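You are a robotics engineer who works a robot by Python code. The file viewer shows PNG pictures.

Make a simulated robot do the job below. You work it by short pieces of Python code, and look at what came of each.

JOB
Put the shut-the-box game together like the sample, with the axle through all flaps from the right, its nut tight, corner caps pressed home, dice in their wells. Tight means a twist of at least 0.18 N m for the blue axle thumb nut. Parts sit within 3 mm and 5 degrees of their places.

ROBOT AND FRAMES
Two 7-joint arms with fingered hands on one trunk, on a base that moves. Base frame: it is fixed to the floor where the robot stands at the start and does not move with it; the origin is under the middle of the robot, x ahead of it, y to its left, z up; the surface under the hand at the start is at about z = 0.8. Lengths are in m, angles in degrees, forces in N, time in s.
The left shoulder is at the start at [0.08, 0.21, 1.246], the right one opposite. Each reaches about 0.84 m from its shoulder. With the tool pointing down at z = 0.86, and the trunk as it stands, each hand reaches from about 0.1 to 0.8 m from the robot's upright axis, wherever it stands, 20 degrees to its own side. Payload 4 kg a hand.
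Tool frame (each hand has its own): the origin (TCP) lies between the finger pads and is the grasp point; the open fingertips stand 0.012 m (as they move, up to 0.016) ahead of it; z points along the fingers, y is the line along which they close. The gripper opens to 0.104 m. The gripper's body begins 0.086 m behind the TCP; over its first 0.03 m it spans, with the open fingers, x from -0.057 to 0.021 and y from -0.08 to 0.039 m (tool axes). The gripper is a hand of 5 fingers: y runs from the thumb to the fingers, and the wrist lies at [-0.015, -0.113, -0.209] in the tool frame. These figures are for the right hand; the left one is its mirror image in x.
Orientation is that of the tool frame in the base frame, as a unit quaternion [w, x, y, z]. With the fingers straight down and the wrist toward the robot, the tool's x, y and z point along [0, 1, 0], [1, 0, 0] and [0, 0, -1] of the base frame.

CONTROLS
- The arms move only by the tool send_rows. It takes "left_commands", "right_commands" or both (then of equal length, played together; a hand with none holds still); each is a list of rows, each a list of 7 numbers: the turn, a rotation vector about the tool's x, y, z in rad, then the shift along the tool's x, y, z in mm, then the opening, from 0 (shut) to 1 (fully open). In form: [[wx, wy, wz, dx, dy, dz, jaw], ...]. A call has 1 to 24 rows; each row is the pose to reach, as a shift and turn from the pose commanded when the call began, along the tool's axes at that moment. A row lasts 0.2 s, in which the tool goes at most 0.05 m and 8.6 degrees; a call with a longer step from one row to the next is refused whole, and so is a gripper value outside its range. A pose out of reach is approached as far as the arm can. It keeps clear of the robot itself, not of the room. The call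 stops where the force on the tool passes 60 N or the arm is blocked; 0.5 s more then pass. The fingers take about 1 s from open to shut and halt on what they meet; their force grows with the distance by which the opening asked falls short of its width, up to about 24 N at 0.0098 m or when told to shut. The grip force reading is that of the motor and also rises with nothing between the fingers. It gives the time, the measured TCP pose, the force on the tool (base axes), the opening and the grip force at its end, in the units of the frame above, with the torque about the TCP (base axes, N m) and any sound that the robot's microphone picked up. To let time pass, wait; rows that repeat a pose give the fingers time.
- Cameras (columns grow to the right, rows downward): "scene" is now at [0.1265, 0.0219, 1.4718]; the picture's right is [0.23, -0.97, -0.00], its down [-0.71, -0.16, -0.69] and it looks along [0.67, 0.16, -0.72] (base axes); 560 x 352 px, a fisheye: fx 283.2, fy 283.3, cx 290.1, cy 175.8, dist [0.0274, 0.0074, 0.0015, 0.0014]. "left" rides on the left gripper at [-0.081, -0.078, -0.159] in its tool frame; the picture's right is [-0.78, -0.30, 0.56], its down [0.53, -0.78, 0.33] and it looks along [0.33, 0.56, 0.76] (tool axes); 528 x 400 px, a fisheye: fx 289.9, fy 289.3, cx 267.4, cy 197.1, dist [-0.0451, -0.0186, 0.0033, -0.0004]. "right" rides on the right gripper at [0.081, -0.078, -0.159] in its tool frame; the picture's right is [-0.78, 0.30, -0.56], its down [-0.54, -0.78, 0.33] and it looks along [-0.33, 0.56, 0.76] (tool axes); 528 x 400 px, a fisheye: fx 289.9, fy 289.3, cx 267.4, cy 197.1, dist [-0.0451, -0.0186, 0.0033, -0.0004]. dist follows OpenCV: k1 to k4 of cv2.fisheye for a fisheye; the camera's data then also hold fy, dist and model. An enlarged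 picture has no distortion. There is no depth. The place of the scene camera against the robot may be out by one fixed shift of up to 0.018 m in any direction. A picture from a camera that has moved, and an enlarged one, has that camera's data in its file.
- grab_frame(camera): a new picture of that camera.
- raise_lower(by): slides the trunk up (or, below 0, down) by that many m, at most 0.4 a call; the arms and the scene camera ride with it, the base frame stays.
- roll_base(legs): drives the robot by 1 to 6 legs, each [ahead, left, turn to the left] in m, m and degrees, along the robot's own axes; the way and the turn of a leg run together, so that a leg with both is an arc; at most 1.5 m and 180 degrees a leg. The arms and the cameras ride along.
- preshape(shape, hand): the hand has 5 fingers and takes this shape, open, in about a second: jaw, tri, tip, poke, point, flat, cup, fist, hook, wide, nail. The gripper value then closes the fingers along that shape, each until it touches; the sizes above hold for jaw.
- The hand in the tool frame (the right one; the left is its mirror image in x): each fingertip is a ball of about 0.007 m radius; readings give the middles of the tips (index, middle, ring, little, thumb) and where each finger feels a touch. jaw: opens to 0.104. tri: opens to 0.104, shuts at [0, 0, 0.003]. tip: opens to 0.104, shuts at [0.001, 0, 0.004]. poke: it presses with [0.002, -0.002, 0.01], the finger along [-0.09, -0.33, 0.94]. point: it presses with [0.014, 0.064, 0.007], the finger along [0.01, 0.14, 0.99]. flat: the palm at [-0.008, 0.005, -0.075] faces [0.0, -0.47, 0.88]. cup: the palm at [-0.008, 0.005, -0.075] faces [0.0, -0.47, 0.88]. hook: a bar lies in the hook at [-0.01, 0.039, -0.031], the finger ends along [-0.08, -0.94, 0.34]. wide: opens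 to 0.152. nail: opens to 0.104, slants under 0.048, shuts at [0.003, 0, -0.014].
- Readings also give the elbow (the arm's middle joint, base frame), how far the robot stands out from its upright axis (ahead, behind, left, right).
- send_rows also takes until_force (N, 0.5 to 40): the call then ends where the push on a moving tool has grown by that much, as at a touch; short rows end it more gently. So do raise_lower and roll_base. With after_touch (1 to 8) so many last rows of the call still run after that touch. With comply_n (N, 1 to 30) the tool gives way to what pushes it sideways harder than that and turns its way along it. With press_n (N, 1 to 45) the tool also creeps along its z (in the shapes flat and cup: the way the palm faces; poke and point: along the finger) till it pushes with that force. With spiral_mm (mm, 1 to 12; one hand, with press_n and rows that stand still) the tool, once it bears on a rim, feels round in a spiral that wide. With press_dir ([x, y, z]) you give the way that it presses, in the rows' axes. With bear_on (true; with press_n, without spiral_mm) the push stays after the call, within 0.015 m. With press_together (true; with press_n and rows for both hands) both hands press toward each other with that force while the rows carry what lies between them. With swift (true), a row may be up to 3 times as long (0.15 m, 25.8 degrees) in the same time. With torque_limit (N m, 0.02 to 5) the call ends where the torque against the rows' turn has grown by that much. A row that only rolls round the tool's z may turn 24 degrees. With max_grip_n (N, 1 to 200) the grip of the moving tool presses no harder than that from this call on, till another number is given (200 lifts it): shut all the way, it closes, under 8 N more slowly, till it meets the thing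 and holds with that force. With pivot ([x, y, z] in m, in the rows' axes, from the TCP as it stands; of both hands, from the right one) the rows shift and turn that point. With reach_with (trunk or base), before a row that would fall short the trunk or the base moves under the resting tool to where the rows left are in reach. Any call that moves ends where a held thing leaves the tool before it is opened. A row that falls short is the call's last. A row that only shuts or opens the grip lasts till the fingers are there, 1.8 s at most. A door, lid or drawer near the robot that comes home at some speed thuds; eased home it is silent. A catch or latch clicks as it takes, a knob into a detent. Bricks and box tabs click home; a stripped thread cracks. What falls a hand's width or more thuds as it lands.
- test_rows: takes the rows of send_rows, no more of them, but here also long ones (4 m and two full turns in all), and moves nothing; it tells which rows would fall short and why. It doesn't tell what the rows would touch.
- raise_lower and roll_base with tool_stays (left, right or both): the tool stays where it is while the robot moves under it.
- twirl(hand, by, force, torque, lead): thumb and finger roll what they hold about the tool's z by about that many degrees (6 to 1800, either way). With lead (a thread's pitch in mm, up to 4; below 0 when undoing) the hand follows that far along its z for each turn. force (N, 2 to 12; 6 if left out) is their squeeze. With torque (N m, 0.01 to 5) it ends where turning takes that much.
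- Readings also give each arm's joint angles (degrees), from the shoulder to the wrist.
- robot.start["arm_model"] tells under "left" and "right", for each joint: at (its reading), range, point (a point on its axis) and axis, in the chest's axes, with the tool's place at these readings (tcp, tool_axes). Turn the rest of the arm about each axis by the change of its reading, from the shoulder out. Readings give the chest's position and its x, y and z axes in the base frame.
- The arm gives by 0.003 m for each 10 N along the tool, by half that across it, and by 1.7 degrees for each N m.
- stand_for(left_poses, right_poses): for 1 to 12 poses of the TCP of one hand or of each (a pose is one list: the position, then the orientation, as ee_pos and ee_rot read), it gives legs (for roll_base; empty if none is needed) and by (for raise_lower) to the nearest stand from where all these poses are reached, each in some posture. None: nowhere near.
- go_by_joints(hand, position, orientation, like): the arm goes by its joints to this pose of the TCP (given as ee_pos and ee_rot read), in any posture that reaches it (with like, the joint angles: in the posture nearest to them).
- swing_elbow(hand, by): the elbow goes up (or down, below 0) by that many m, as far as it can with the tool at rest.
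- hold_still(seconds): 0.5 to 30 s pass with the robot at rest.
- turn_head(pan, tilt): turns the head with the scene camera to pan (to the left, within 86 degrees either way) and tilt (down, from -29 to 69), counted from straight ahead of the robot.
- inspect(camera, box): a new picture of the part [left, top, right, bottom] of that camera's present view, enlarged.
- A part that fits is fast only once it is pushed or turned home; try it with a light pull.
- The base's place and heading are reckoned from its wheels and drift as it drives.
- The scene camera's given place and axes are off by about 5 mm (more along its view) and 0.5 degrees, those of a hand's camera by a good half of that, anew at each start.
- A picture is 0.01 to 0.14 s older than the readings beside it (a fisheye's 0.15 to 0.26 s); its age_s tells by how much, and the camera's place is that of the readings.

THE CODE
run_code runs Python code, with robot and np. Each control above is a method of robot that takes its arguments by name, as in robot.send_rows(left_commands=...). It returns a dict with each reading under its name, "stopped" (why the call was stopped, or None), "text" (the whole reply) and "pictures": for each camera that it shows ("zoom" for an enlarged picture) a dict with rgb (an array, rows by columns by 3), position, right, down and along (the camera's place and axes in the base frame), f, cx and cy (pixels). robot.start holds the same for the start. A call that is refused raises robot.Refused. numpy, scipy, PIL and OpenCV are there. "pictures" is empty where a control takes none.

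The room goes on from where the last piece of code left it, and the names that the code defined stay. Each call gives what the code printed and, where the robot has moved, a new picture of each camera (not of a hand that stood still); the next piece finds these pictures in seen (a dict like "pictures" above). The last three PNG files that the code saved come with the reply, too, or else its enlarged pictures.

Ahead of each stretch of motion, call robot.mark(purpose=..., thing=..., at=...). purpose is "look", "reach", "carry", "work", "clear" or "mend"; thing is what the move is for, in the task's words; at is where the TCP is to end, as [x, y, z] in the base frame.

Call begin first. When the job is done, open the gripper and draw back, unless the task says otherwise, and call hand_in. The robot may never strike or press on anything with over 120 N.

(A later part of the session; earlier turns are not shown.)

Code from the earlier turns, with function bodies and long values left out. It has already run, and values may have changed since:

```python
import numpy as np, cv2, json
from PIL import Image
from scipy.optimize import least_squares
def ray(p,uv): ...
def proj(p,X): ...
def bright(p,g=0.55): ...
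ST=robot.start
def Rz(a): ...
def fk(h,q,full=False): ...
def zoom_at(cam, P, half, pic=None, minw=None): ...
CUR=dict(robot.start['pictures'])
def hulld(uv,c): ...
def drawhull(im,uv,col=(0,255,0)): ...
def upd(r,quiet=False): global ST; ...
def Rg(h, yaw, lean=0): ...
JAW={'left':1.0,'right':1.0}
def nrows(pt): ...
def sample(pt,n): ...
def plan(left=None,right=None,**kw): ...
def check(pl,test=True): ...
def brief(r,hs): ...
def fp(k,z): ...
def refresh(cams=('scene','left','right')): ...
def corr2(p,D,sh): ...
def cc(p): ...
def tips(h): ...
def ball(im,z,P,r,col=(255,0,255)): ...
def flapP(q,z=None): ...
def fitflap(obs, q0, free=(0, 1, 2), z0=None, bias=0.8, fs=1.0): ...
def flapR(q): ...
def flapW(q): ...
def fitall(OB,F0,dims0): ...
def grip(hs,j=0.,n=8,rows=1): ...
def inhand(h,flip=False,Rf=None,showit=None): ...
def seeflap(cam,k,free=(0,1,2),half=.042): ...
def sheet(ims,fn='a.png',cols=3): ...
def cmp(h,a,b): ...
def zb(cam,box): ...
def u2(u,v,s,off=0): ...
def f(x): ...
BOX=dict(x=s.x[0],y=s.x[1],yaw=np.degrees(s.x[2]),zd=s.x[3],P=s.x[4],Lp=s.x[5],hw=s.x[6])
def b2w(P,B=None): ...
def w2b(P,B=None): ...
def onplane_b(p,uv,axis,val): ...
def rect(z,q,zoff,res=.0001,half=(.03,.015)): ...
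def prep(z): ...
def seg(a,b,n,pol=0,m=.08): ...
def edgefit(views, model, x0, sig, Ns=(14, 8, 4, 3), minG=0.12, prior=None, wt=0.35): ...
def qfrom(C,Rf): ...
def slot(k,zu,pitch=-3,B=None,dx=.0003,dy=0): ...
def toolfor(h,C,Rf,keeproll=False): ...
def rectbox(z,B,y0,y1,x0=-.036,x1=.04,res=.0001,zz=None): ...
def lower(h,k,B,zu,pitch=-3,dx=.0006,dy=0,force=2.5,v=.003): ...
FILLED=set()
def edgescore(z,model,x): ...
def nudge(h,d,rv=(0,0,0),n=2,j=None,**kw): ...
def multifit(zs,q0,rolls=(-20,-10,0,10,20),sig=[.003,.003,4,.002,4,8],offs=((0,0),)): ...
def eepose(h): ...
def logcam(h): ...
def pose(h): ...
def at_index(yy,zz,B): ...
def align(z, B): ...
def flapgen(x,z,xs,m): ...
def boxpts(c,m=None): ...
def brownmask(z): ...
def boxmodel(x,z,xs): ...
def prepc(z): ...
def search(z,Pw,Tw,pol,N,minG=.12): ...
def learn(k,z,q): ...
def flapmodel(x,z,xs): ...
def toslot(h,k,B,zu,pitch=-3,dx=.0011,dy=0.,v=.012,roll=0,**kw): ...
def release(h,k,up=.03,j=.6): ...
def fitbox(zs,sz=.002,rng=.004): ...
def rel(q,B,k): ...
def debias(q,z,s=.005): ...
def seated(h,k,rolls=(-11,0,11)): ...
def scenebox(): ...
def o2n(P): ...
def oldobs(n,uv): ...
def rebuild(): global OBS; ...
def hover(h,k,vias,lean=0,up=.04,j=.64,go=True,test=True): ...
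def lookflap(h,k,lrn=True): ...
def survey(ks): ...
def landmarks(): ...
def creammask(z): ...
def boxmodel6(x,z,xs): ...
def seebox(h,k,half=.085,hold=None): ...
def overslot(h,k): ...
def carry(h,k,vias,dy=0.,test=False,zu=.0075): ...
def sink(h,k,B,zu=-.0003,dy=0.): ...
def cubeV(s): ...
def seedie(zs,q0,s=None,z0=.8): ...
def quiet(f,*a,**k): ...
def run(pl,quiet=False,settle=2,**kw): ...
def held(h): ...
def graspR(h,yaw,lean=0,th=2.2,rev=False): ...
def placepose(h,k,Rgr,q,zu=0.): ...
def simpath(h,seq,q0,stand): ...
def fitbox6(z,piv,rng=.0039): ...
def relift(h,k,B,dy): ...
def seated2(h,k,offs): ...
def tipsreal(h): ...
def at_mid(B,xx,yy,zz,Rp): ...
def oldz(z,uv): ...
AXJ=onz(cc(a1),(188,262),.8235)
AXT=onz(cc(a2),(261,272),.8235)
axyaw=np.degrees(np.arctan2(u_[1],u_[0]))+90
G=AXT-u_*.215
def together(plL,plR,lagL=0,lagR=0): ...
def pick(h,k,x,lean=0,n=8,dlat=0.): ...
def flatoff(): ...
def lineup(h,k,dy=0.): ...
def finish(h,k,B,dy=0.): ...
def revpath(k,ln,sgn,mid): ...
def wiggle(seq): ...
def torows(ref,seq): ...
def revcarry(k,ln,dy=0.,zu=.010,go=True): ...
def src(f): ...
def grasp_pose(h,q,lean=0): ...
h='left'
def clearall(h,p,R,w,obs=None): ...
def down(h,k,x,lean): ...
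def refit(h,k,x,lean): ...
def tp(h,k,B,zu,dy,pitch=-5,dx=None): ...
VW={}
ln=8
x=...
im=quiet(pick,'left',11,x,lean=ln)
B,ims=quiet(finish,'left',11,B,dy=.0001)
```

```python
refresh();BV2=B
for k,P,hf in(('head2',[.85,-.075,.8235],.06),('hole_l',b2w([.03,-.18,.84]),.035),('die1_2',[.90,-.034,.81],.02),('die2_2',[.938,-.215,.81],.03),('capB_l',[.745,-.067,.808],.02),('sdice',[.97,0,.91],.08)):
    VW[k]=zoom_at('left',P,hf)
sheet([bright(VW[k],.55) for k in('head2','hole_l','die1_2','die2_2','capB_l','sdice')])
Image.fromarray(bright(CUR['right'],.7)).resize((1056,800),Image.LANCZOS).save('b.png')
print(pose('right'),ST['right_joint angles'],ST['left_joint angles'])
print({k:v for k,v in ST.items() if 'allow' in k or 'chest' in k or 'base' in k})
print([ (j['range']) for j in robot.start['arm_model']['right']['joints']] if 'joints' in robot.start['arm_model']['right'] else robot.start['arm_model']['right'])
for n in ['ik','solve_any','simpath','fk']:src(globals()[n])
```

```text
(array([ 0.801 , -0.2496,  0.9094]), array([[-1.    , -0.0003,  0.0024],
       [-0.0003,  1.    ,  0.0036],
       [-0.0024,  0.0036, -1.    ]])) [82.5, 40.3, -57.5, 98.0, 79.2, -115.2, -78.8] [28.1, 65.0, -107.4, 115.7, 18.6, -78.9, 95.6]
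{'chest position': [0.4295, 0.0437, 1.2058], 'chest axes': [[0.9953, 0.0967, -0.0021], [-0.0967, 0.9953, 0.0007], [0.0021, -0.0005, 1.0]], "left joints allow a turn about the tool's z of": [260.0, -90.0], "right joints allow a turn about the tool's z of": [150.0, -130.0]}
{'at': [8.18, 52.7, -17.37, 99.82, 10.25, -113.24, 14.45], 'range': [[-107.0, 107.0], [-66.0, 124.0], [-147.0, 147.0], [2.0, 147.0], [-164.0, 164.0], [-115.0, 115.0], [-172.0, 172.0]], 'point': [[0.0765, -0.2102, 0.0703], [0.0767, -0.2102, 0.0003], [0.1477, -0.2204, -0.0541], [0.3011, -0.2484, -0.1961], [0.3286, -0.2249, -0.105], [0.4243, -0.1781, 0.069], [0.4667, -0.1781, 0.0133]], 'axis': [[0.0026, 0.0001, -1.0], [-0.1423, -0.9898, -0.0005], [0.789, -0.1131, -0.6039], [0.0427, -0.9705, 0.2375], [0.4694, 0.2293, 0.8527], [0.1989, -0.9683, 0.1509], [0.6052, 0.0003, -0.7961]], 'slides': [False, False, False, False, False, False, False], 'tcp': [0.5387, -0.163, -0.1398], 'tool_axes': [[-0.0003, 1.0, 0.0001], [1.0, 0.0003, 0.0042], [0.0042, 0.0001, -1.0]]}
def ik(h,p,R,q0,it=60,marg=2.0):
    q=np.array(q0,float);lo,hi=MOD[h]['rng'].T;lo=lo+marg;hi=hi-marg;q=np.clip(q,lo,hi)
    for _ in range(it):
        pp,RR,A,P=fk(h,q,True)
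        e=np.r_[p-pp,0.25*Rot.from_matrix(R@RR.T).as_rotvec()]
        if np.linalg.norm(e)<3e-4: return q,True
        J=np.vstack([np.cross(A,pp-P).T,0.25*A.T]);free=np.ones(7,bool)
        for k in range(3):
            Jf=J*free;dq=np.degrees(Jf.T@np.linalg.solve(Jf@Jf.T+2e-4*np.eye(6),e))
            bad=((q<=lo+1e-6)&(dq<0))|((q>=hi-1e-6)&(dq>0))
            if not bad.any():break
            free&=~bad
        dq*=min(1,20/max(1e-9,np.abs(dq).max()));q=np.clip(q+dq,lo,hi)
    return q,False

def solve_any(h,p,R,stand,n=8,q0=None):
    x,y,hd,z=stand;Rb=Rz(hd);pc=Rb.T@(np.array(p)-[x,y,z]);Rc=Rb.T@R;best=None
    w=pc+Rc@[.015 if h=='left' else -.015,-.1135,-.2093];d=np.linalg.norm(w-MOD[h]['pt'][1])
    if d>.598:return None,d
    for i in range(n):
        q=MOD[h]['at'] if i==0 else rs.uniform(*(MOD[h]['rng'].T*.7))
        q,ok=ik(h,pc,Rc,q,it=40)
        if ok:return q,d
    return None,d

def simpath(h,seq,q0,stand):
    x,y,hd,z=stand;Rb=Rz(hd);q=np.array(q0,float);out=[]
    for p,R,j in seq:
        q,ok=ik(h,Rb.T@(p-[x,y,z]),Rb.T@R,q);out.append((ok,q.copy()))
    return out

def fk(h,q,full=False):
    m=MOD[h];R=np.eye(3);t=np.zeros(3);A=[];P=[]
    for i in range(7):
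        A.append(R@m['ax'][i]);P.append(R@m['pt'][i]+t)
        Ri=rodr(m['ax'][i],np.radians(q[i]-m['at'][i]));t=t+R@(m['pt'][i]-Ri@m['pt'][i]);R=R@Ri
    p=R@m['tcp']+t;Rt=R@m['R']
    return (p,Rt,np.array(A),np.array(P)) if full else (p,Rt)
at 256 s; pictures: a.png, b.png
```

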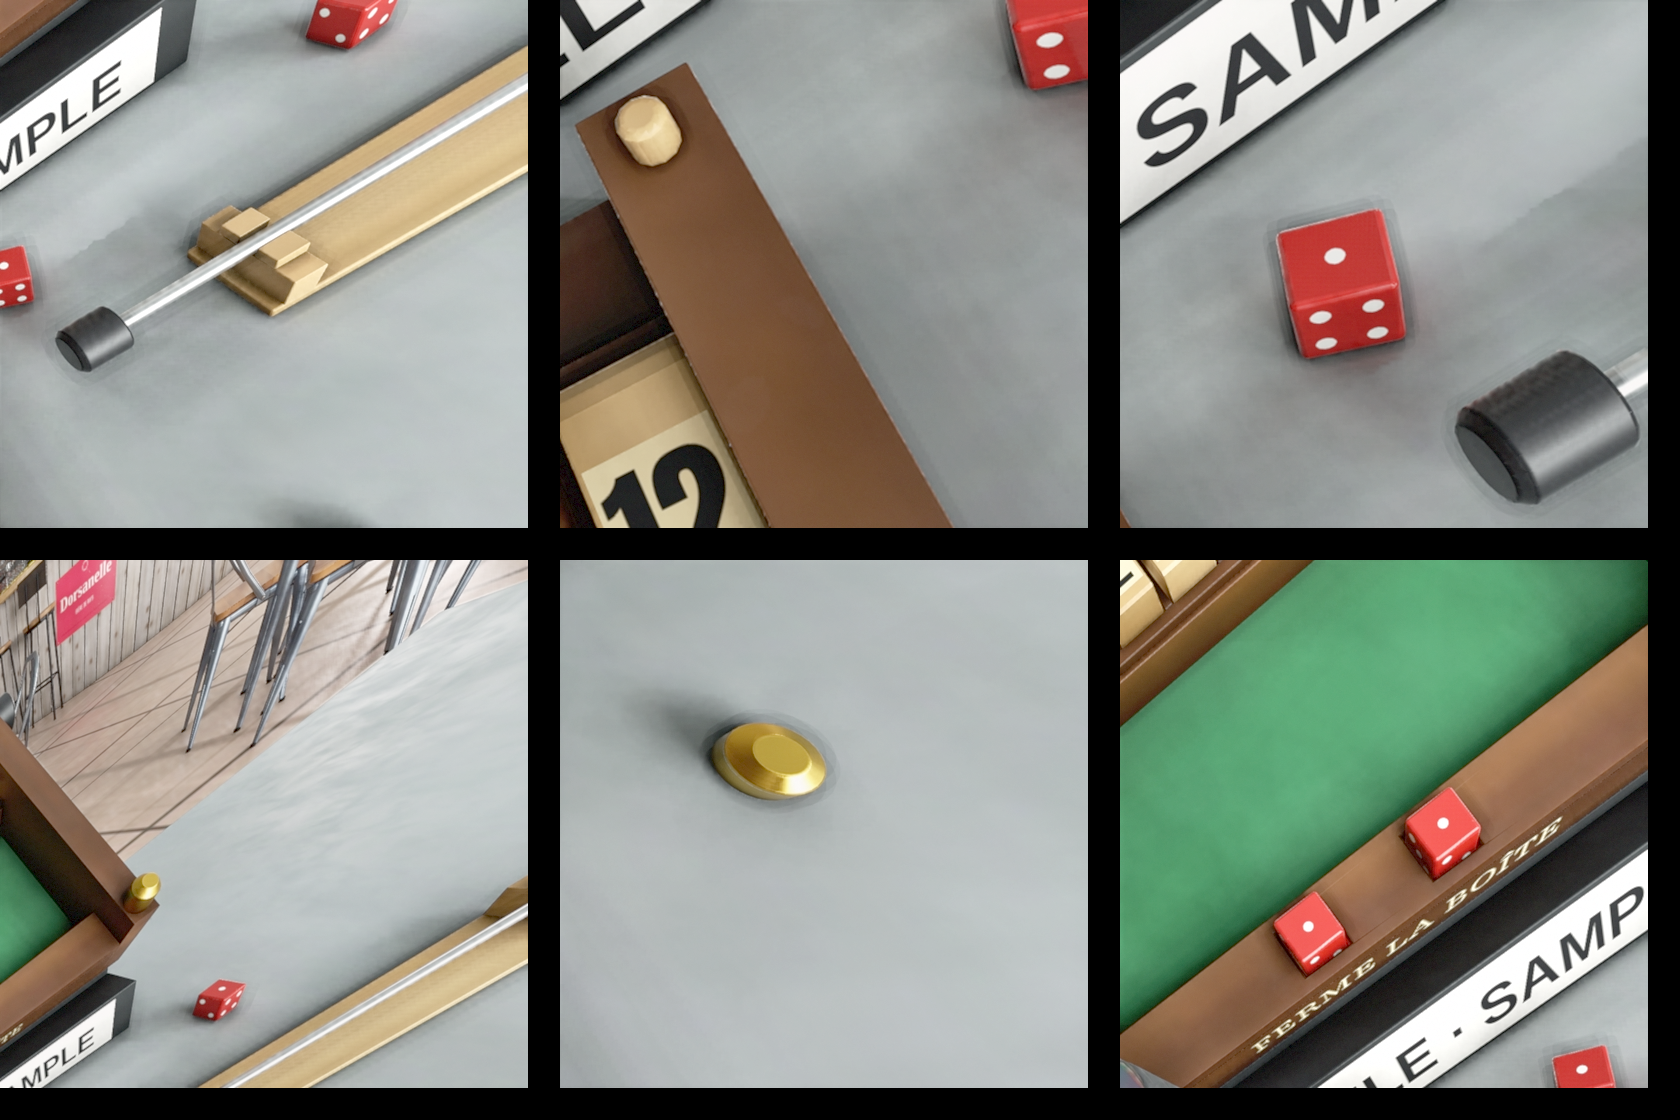

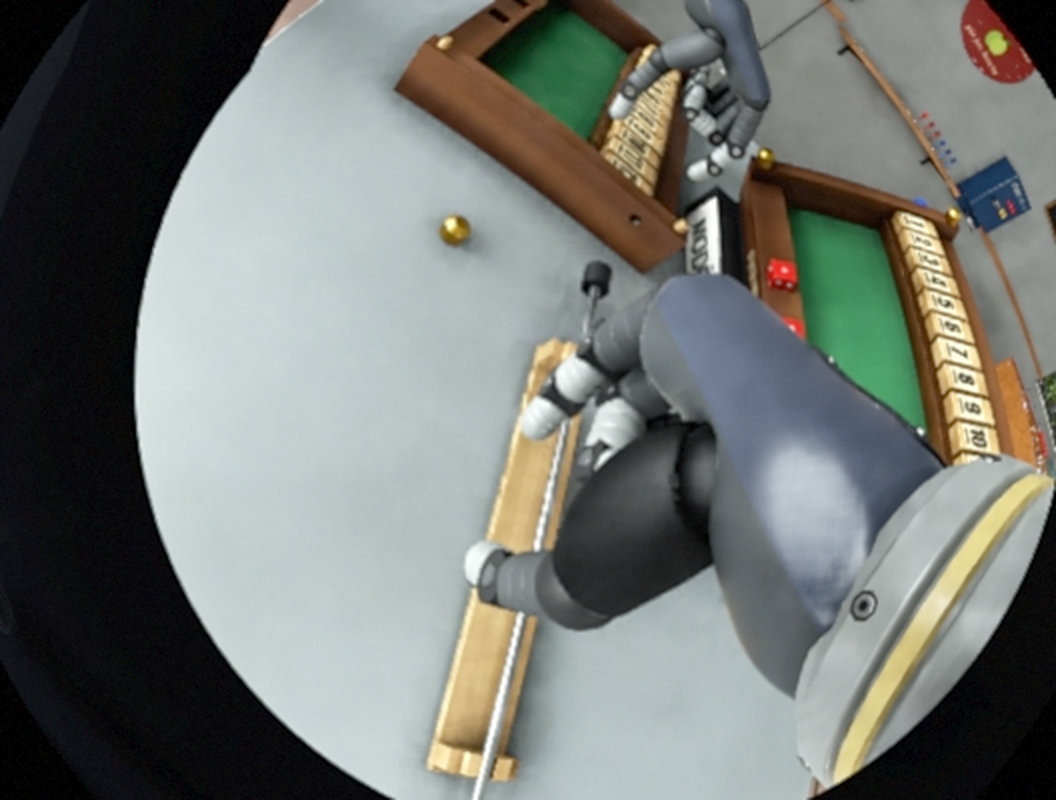

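```python
print(AXJ,AXT,G,axyaw, CUR['right']['position'],CUR['left']['position'],CUR['scene']['position'])
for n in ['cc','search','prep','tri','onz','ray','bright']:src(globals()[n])
u=(AXT-AXJ)/np.linalg.norm(AXT-AXJ)
VW['hole_r']=zoom_at('right',b2w([.0185,-.18,.839]),.03);VW['head_r']=zoom_at('right',AXJ+u*.02,.05);VW['mid_r']=zoom_at('right',AXJ+u*.165,.03);VW['post2_r']=zoom_at('right',AXJ+u*.29,.03)
VW['head_s']=zoom_at('scene',AXJ+u*.02,.05);VW['tip_s']=zoom_at('scene',AXT,.05)
sheet([bright(VW[k],.6) for k in('hole_r','head_r','mid_r','post2_r','head_s','tip_s')])
```

```text
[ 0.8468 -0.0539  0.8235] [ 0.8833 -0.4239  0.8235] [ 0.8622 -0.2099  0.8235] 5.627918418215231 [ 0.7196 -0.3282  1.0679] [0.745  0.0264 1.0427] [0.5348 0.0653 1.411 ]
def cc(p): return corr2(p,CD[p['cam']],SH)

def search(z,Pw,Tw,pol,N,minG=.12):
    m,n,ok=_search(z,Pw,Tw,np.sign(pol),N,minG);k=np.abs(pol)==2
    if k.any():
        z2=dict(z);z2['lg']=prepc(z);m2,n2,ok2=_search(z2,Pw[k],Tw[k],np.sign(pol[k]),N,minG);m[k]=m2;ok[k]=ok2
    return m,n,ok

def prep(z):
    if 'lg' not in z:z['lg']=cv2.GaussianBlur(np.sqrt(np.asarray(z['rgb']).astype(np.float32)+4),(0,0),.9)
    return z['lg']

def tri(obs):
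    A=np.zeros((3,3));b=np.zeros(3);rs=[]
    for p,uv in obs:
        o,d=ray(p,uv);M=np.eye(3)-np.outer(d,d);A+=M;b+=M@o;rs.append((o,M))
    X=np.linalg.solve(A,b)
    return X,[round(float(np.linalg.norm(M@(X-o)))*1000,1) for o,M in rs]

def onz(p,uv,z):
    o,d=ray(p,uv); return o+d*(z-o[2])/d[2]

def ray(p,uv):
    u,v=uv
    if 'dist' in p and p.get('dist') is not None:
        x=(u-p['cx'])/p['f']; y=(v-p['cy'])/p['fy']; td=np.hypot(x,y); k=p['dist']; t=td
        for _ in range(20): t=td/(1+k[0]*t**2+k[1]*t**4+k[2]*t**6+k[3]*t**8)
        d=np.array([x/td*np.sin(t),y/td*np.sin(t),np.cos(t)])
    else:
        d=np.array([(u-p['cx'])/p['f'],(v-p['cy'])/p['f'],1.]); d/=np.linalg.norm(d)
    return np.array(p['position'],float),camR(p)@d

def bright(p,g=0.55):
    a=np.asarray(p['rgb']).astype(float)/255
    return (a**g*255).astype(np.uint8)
at 256 s; pictures: a.png
```

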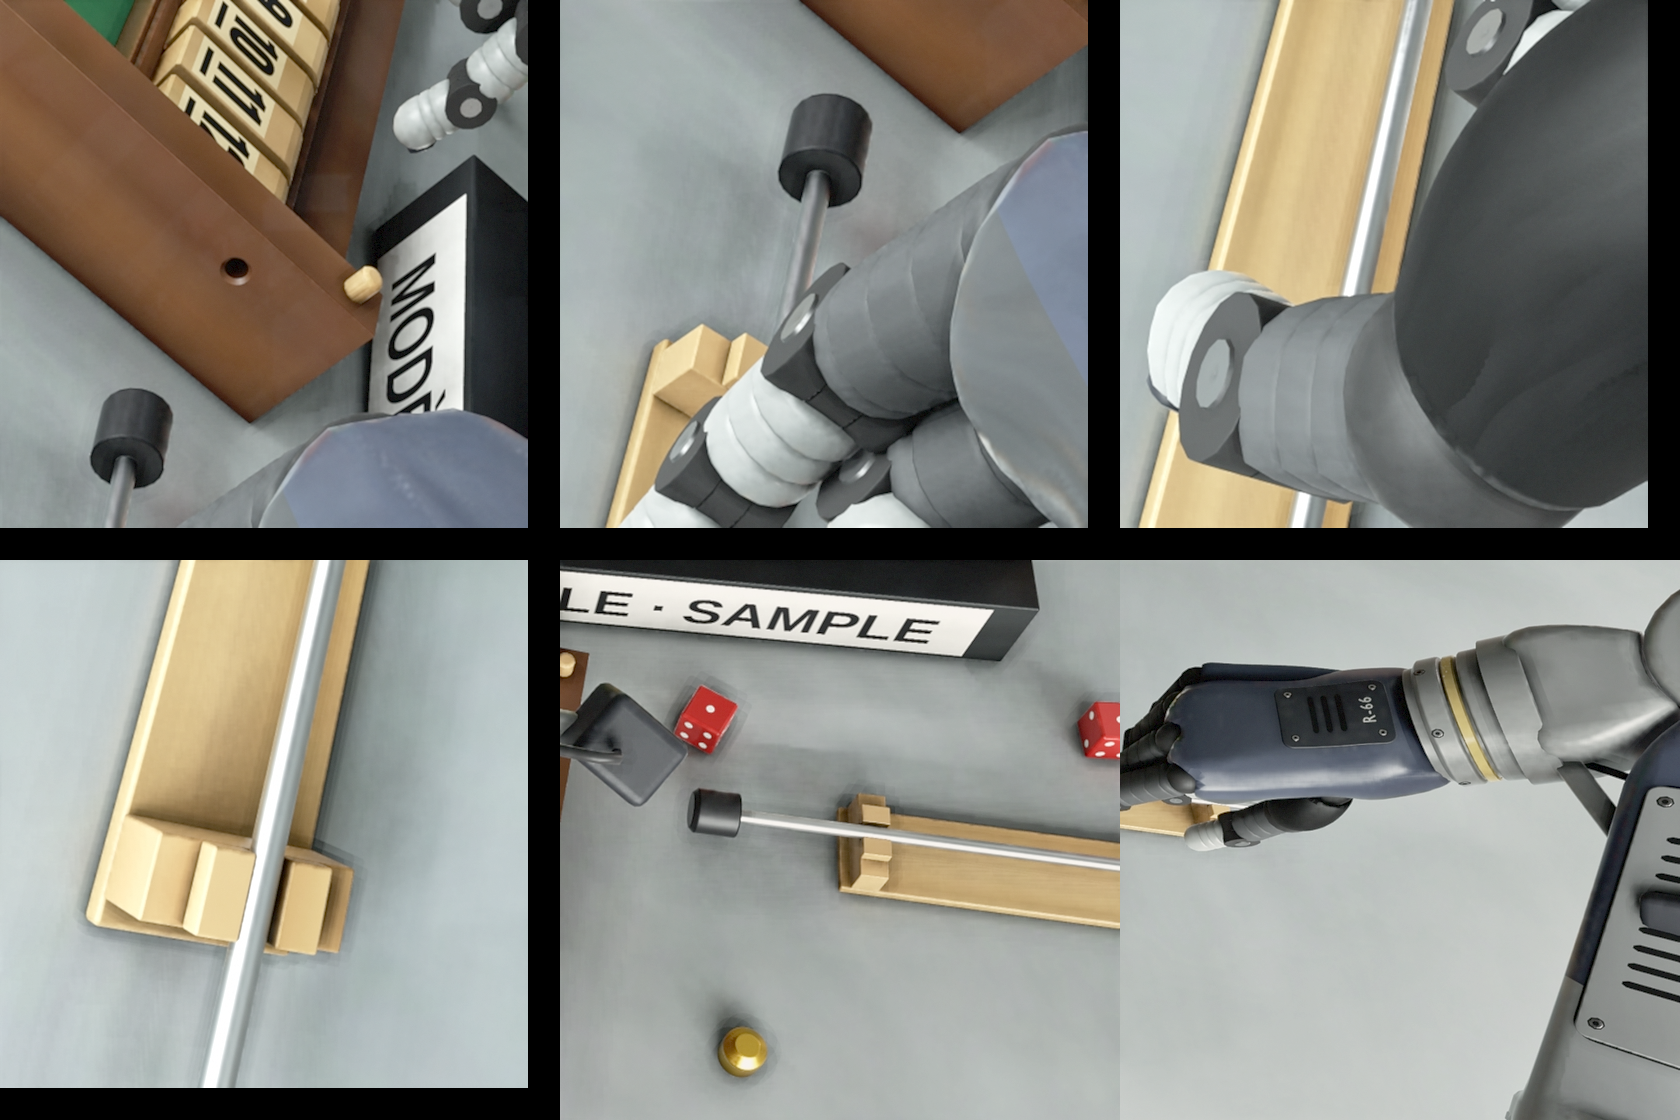

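```python
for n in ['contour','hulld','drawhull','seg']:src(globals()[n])
def onplane(z,uv,P0,n):
    o,d=ray(cc(z),uv);return o+d*((P0-o)@n)/(d@n)
ny=Rz(BOX['yaw'])[:,1]
print('hole',w2b(onplane(VW['hole_r'],(235.5,269),b2w([0,-.18,0]),ny)))
print('bottom corner',w2b(onplane(VW['hole_r'],(251,421),b2w([0,-.18,0]),ny)),'top corner',w2b(onplane(VW['hole_r'],(374,341),b2w([0,-.18,0]),ny)))
def darkc(z,uv,thr=.55,rad=120):
    g=cv2.GaussianBlur(np.asarray(z['rgb']).astype(np.float32).mean(2),(0,0),.8);u,v=map(int,uv);H,W=g.shape
    win=g[max(0,v-rad):v+rad,max(0,u-rad):u+rad];bg=np.percentile(win,70);m=(g<bg*thr).astype(np.uint8);m=cv2.morphologyEx(m,cv2.MORPH_OPEN,np.ones((3,3)))
    n,l=cv2.connectedComponents(m);ys,xs=np.nonzero(m);i=np.argmin((xs-u)**2+(ys-v)**2);m=(l==l[ys[i],xs[i]]).astype(np.uint8)
    c=max(cv2.findContours(m,cv2.RETR_EXTERNAL,cv2.CHAIN_APPROX_NONE)[0],key=len)[:,0].astype(float);return c
def cyl(P,u,prof,n=32):
    a=np.cross(u,[0,0,1.]) if abs(u[2])<.9 else np.array([1.,0,0]);a=a-u*(a@u);a/=np.linalg.norm(a);b=np.cross(u,a);t=np.linspace(0,2*np.pi,n,endpoint=False)
    return np.vstack([P+u*s+r*(np.cos(t)[:,None]*a+np.sin(t)[:,None]*b) for s,r in prof])
hv=[VW[k] for k in('head_r','head2','die1_2','head_s')];cs=[darkc(z,proj(cc(z),AXJ-u*.01),.42) for z in hv]
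def f(x):
    V=cyl(x[:3],-u,[(0,x[3]),(x[4]-.0015,x[3]),(x[4],x[3]-.0015)])
    return np.concatenate([hulld(proj(cc(z),V),c[::3]) for z,c in zip(hv,cs)])
s=least_squares(f,np.r_[AXJ,.01,.02],x_scale=.001,loss='soft_l1',diff_step=1e-5);print(s.x,np.abs(s.fun).mean())
ims=[]
for z,c in zip(hv,cs):
    im=bright(z,.6).copy();drawhull(im,proj(cc(z),cyl(s.x[:3],-u,[(0,s.x[3]),(s.x[4]-.0015,s.x[3]),(s.x[4],s.x[3]-.0015)])));ims.append(im)
sheet(ims,cols=2)
```

```text
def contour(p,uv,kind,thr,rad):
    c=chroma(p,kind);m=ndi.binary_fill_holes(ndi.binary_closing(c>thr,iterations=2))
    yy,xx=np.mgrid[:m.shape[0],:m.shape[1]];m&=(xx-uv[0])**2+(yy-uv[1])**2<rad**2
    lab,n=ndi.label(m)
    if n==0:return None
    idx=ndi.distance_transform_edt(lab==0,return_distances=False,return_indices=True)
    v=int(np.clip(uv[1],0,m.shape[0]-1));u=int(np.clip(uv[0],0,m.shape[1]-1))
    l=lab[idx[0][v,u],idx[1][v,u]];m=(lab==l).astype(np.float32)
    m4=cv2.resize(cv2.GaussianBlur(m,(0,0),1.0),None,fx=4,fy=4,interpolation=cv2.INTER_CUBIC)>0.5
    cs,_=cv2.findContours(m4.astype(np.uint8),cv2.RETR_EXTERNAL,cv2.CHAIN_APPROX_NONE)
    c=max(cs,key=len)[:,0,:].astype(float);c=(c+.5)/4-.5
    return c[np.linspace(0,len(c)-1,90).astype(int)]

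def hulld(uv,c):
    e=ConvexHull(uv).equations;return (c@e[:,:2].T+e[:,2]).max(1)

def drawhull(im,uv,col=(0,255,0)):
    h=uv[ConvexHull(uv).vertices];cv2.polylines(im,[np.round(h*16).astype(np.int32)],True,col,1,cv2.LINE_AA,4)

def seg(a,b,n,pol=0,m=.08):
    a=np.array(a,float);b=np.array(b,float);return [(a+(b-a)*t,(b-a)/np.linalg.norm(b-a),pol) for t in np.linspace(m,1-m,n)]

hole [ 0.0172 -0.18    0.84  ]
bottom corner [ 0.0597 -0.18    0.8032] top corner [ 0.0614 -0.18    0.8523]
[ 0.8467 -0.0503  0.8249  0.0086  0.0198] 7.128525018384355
at 256 s; pictures: a.png
```

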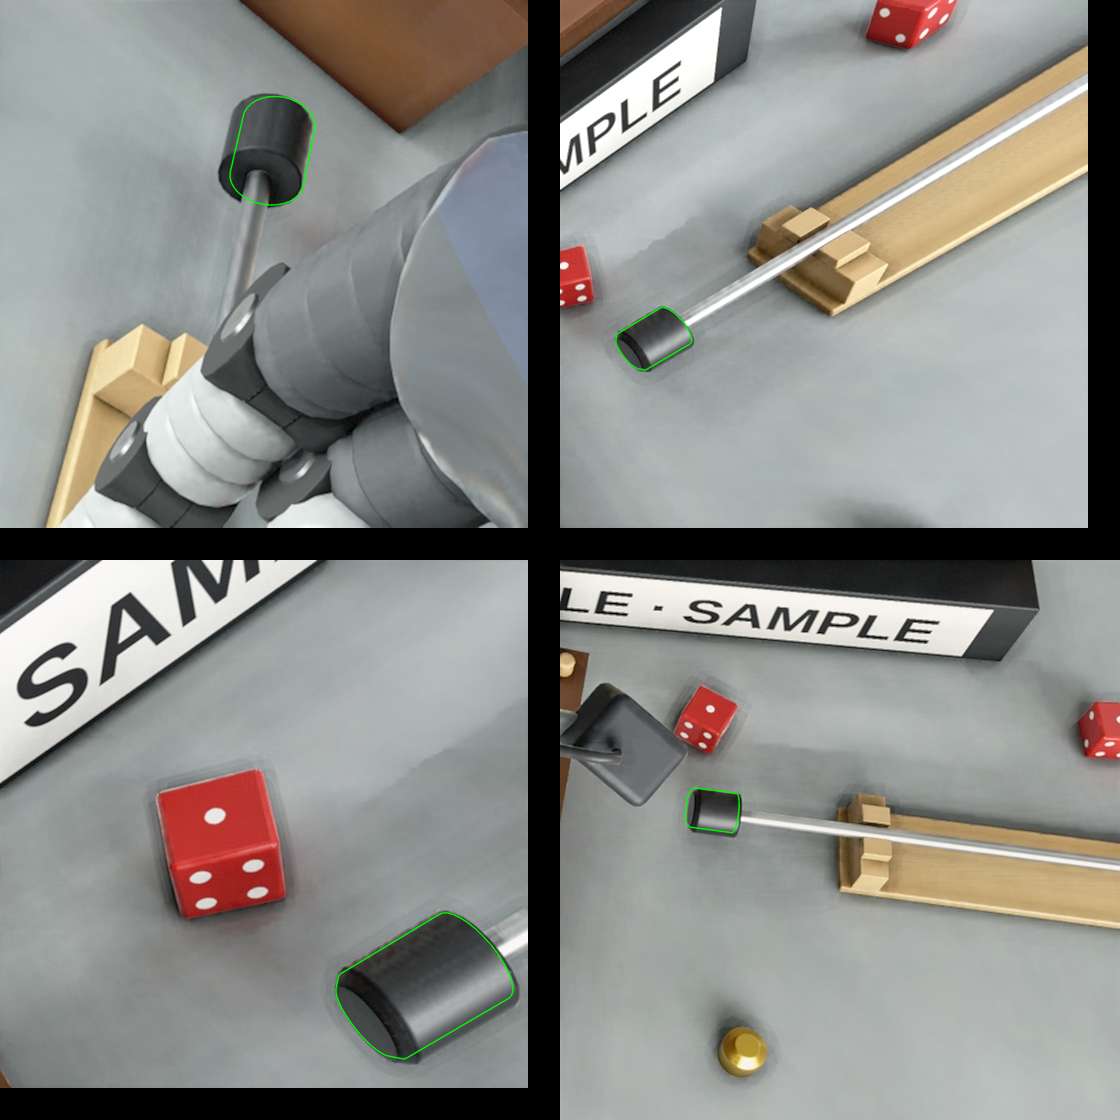

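```python
AXJ=np.array([.8465,-.052,.824]);AXT[2]=.824;u=(AXT-AXJ)/np.linalg.norm(AXT-AXJ);axyaw=np.degrees(np.arctan2(u[0],-u[1]));print(axyaw,np.linalg.norm(AXT-AXJ))
h='right';G=AXT-u*.230;print(G)
HOLE=b2w([.0183,-.18,.839]);by=Rz(BOX['yaw'])[:,1]
Rgr=Rg(h,180+axyaw,0);pg=G-Rgr@[0,0,.0042];print(clearall(h,pg,Rgr,.03))
Rin=Rg(h,BOX['yaw'],0);pin=HOLE-by*.236-Rin@[0,0,.0042]
wp=[(pg+[0,0,.035],Rgr,.3),(pg,None,None),(pg+[0,0,.035],None,None),([.845,-.27,.868],Rg(h,160),None),([.82,-.32,.868],Rg(h,100),None),([.83,-.30,.868],Rg(h,40),None),(pin+[0,-.02,.015],Rin,None),(pin,None,None),(pin+by*.2,None,None)]
pl=plan(right=wp,v=.04,blend=.01);check(pl)
stand=(.4295,.0437,np.degrees(np.arctan2(.0967,.9953)),1.2058)
sp=simpath(h,pl[h],ST['right_joint angles'],stand)
for (ok,q),(p,R,j) in list(zip(sp,pl[h]))[::3]:
    el=Rz(stand[2])@fk(h,q,True)[3][3]+[stand[0],stand[1],stand[3]];print(ok,np.round(q).astype(int),p,'elbow',np.round(el,2))
```

```text
5.649650344418733 0.37369083324531716
[ 0.8606 -0.195   0.824 ]
{'tip': (84, 'stand'), 'index': (38, 'table'), 'thumb': (37, 'table'), 'curl': (61, 'table'), 'palm': (55, 'scap'), 'wrist': (34, 'scap'), 'cam': (96, 'scap'), 'bracket': (93, 'scap')}
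right rows 45 clearance ((26, 'index', 'wall'), 44)
   every row is in reach
right fingertips at the last pose, as now bent (base frame): [[0.878, -0.011, 0.837], [0.846, -0.02, 0.888], [0.844, -0.036, 0.896], [0.843, -0.047, 0.903], [0.821, -0.012, 0.838]]
True [  83   43  -61   97   82 -113  -80] [ 0.8022 -0.2485  0.9084] elbow [ 0.55 -0.35  0.98]
True [  74   51  -68   88   88 -113  -94] [ 0.8156 -0.2362  0.898 ] elbow [ 0.59 -0.38  1.01]
True [  65   60  -77   80   93 -113 -112] [ 0.8303 -0.2228  0.8867] elbow [ 0.64 -0.39  1.05]
True [  54   67  -86   74   95 -113 -130] [ 0.8449 -0.2094  0.8754] elbow [ 0.69 -0.38  1.09]
True [  45   72  -94   71   93 -113 -148] [ 0.8596 -0.196   0.864 ] elbow [ 0.74 -0.35  1.11]
True [  51   72  -93   71   94 -113 -145] [ 0.8544 -0.2248  0.8651] elbow [ 0.71 -0.37  1.11]
True [  63   71  -90   70   97 -111 -135] [ 0.8417 -0.2767  0.868 ] elbow [ 0.66 -0.41  1.11]
True [  72   68  -87   72  100 -106 -120] [ 0.8319 -0.2963  0.868 ] elbow [ 0.62 -0.42  1.09]
True [  83   65  -86   76  100  -99 -105] [ 0.8221 -0.3158  0.868 ] elbow [ 0.57 -0.43  1.08]
True [ 92  61 -85  84  98 -89 -86] [ 0.8231 -0.3138  0.868 ] elbow [ 0.52 -0.42  1.06]
True [101  57 -87  94  90 -77 -64] [ 0.827 -0.306  0.868] elbow [ 0.48 -0.41  1.04]
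True [105  32 -74 105  61 -86 -45] [ 0.8334 -0.2905  0.8667] elbow [ 0.48 -0.31  0.95]
True [105  10 -74 116  29 -86 -28] [ 0.848  -0.2492  0.8608] elbow [ 0.5  -0.2   0.91]
True [ 96 -23 -69 120  -4 -78 -31] [ 0.8539 -0.1674  0.8432] elbow [ 0.51 -0.03  0.93]
True [ 82 -39 -74 117 -27 -66 -18] [ 0.8524 -0.0501  0.8432] elbow [0.46 0.03 0.98]
at 256 s; pictures: scene
```

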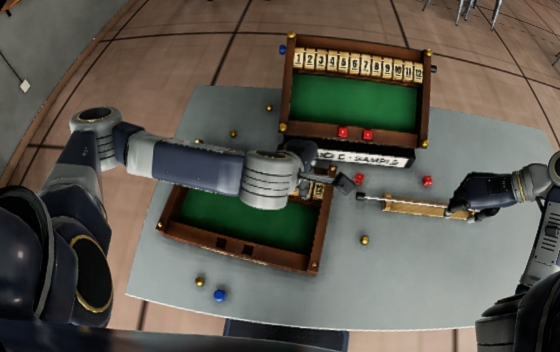

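```python
robot.mark(purpose='reach',thing='axle',at=list(pg))
r=upd(robot.preshape(shape='tri',hand='right'));JAW['right']=1.0;refresh(['right']);print(r['right_fingertips'],r['right_gripper_width'])
run(plan(right=[(pg+[-.004,-.005,.05],Rg(h,178),.4),(pg+[0,0,.026],Rgr,.3)],v=.04,blend=.03))
print(ST['right_fingertips'])
p,R=pose(h)
VW['g1']=zoom_at('right',G,.04);VW['g2']=zoom_at('right',G+u*.09,.05);VW['g3']=zoom_at('left',G,.05)
def drawrod(z,P0,P1,r=.0025,col=(0,255,0),im=None,n=40):
    im=bright(z,.6).copy() if im is None else im;q=cc(z);d=(P1-P0)/np.linalg.norm(P1-P0)
    for t in np.linspace(0,1,n):
        P=P0+(P1-P0)*t;w=np.cross(d,P-q['position']);w/=np.linalg.norm(w)
        if (P-q['position'])@q['along']<.01:continue
        for s_ in(-1,1):
            uv=proj(q,P+s_*r*w)
            if np.abs(uv).max()<3000:cv2.circle(im,tuple(np.round(uv*16).astype(int)),16,col,-1,cv2.LINE_AA,4)
    return im
sheet([drawrod(VW[k],AXJ,AXT,n=100) for k in('g1','g2','g3','mid_r','post2_r','head2')])
```

```text
[[0.0079, 0.0553, 0.0034], [-0.0088, 0.0558, 0.0041], [-0.0249, -0.0067, -0.0548], [-0.0367, -0.008, -0.0616], [0.0007, -0.0578, 0.0018]] 0.0951
right t 261.0 pos [ 0.8594 -0.1953  0.8535] err [-1.2 -0.3 -0.7] [-0.2  0.1  0.4] F [-0.1, 0.3, 0.1] w 0.0311 g 0.0 elbow [ 0.75 -0.35  1.16] q [  43   80 -107   71  103 -104 -150]
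[[0.0079, 0.0231, 0.0039], [-0.0087, 0.0229, 0.0038], [-0.0249, -0.0067, -0.0548], [-0.0367, -0.008, -0.0616], [-0.0004, -0.0235, 0.0028]]
at 261 s; pictures: scene, right, a.png
```

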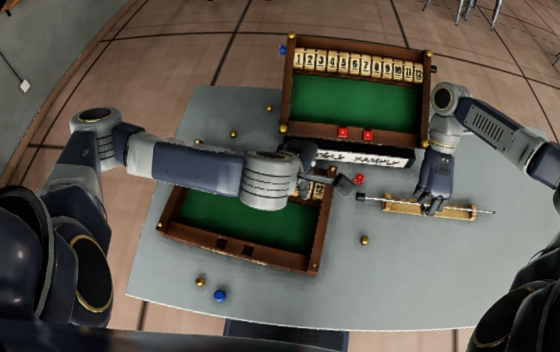

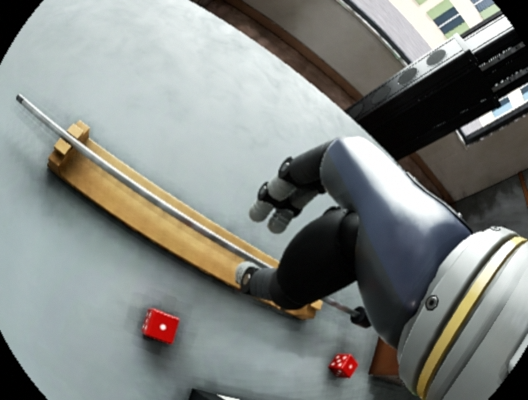

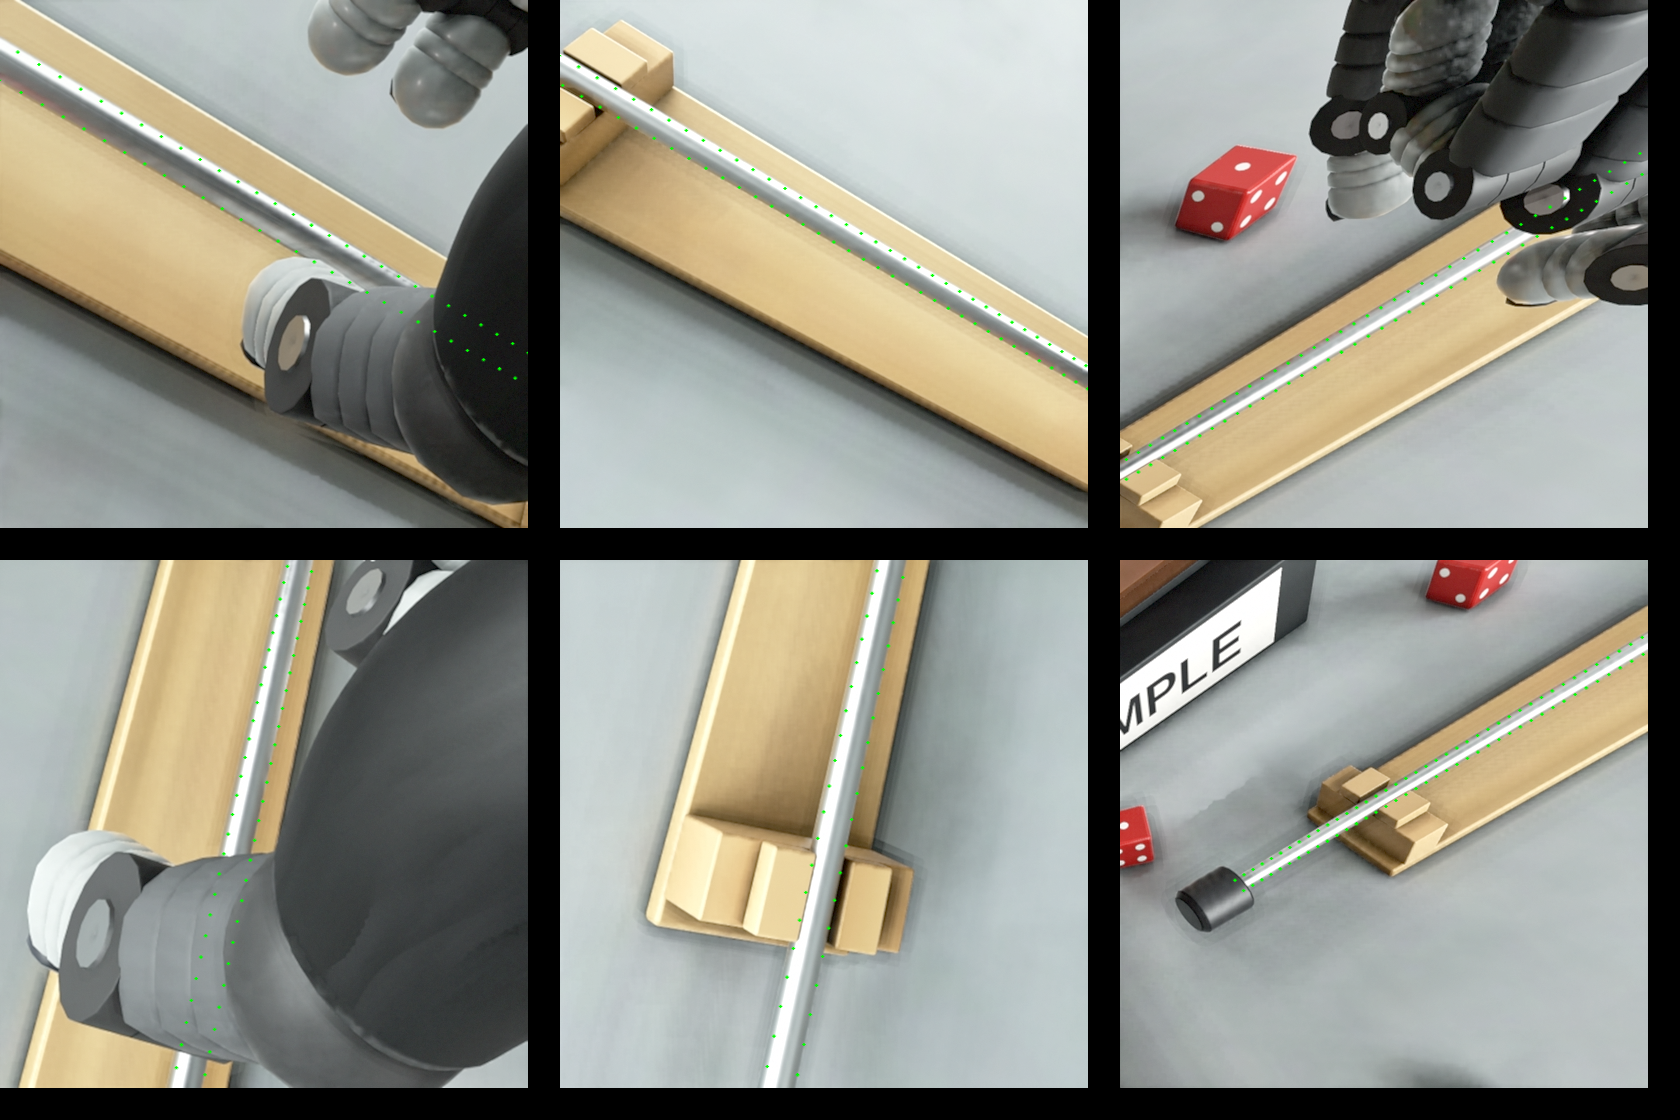

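```python
VW['tip_r']=zoom_at('right',AXT-u*.008,.012);VW['die2_r']=zoom_at('right',[.938,-.215,.81],.025);VW['tip_s']=zoom_at('scene',AXT,.02)
run(plan(right=[(pg+[-.0003,0,0],Rgr,.24)],v=.015,ramp=1.5))
p,R=pose(h);print('rod in tool',np.round(R.T@(G-p)*1000,1),ST['right_fingertips'],ST.get('right_mean force'))
VW['g4']=zoom_at('right',G,.04);VW['g5']=zoom_at('left',G,.04)
sheet([drawrod(VW['tip_r'],AXJ,AXT,n=100),bright(VW['die2_r'],.6),drawrod(VW['tip_s'],AXJ,AXT,n=100),drawrod(VW['g4'],AXJ,AXT,n=100),drawrod(VW['g5'],AXJ,AXT,n=100)])
```

```text
right t 262.3 pos [ 0.8616 -0.1944  0.8291] err [1.2 0.6 0.9] [-0.2 -0.1 -0.2] F [-0.5, 0.0, -0.1] w 0.0246 g 0.0 elbow [ 0.75 -0.35  1.14] q [  42   77 -108   69  101 -102 -152]
rod in tool [0.5 1.  5.1] [[0.0094, 0.0184, 0.0044], [-0.0083, 0.0187, 0.0041], [-0.0249, -0.0072, -0.0562], [-0.0367, -0.008, -0.0616], [-0.0001, -0.0217, 0.0029]] [0.23, -0.11, -0.06]
at 262 s; pictures: scene, right, a.png
```

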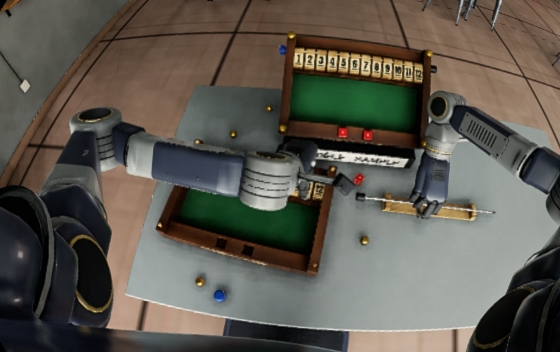

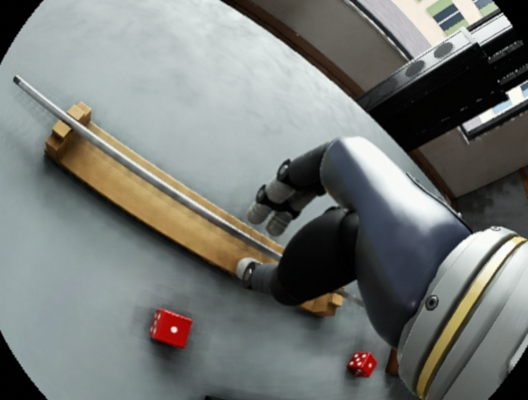

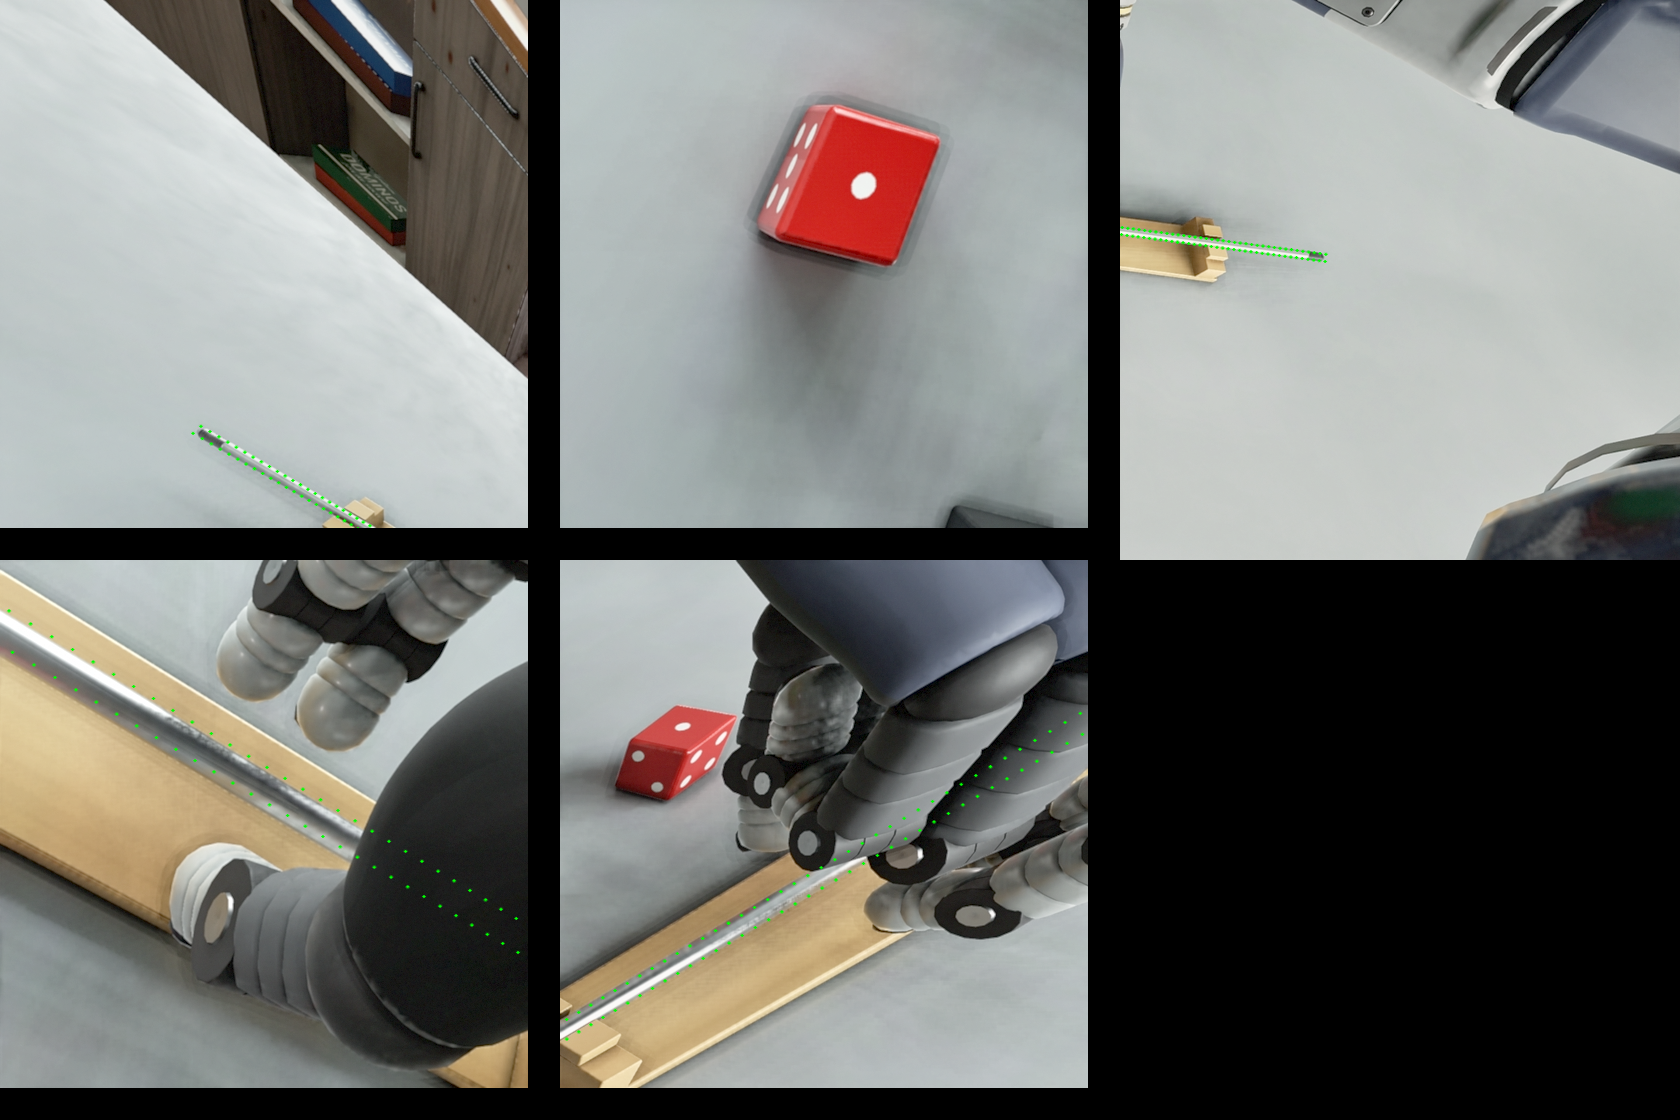

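```python
r=upd(robot.send_rows(right_commands=[[0,0,0,0,.7,1.0,.16],[0,0,0,0,.7,1.0,0]],max_grip_n=20));JAW['right']=0.;refresh(['right','left'])
brief(r,['right']);print(r['right_fingertips'])
p,R=pose(h);print('rod in tool',np.round(R.T@(G-p)*1000,1))
VW['g4']=zoom_at('right',G,.03);VW['g5']=zoom_at('left',G,.04);z3=zoom_at('right',AXT-u*.05,.04)
sheet([drawrod(VW['g4'],AXJ,AXT,n=100),drawrod(VW['g5'],AXJ,AXT,n=100),drawrod(z3,AXJ,AXT,n=100)])
```

```text
right t 264.2 pos [0.8608, -0.1946, 0.8272] F [0.9, 0.1, 0.2] w 0.0019 g 19.7 elbow [0.7498, -0.3467, 1.1424] q [42.3, 76.7, -107.6, 68.8, 100.9, -101.4, -151.7]
{'right_touch': [[0.0106, 0.003, 0.0042], [-0.0079, 0.0032, 0.0024], None, None, [-0.0007, -0.0027, 0.0034]], "right joints allow a turn about the tool's z of": [260.0, -30.0]}
[[0.0093, 0.007, 0.0039], [-0.0081, 0.008, 0.0035], [-0.0244, -0.0067, -0.0614], [-0.0353, -0.0078, -0.0668], [0.0004, -0.0075, 0.0018]]
rod in tool [0.3 2.1 3.3]
at 264 s; pictures: scene, right, a.png
```

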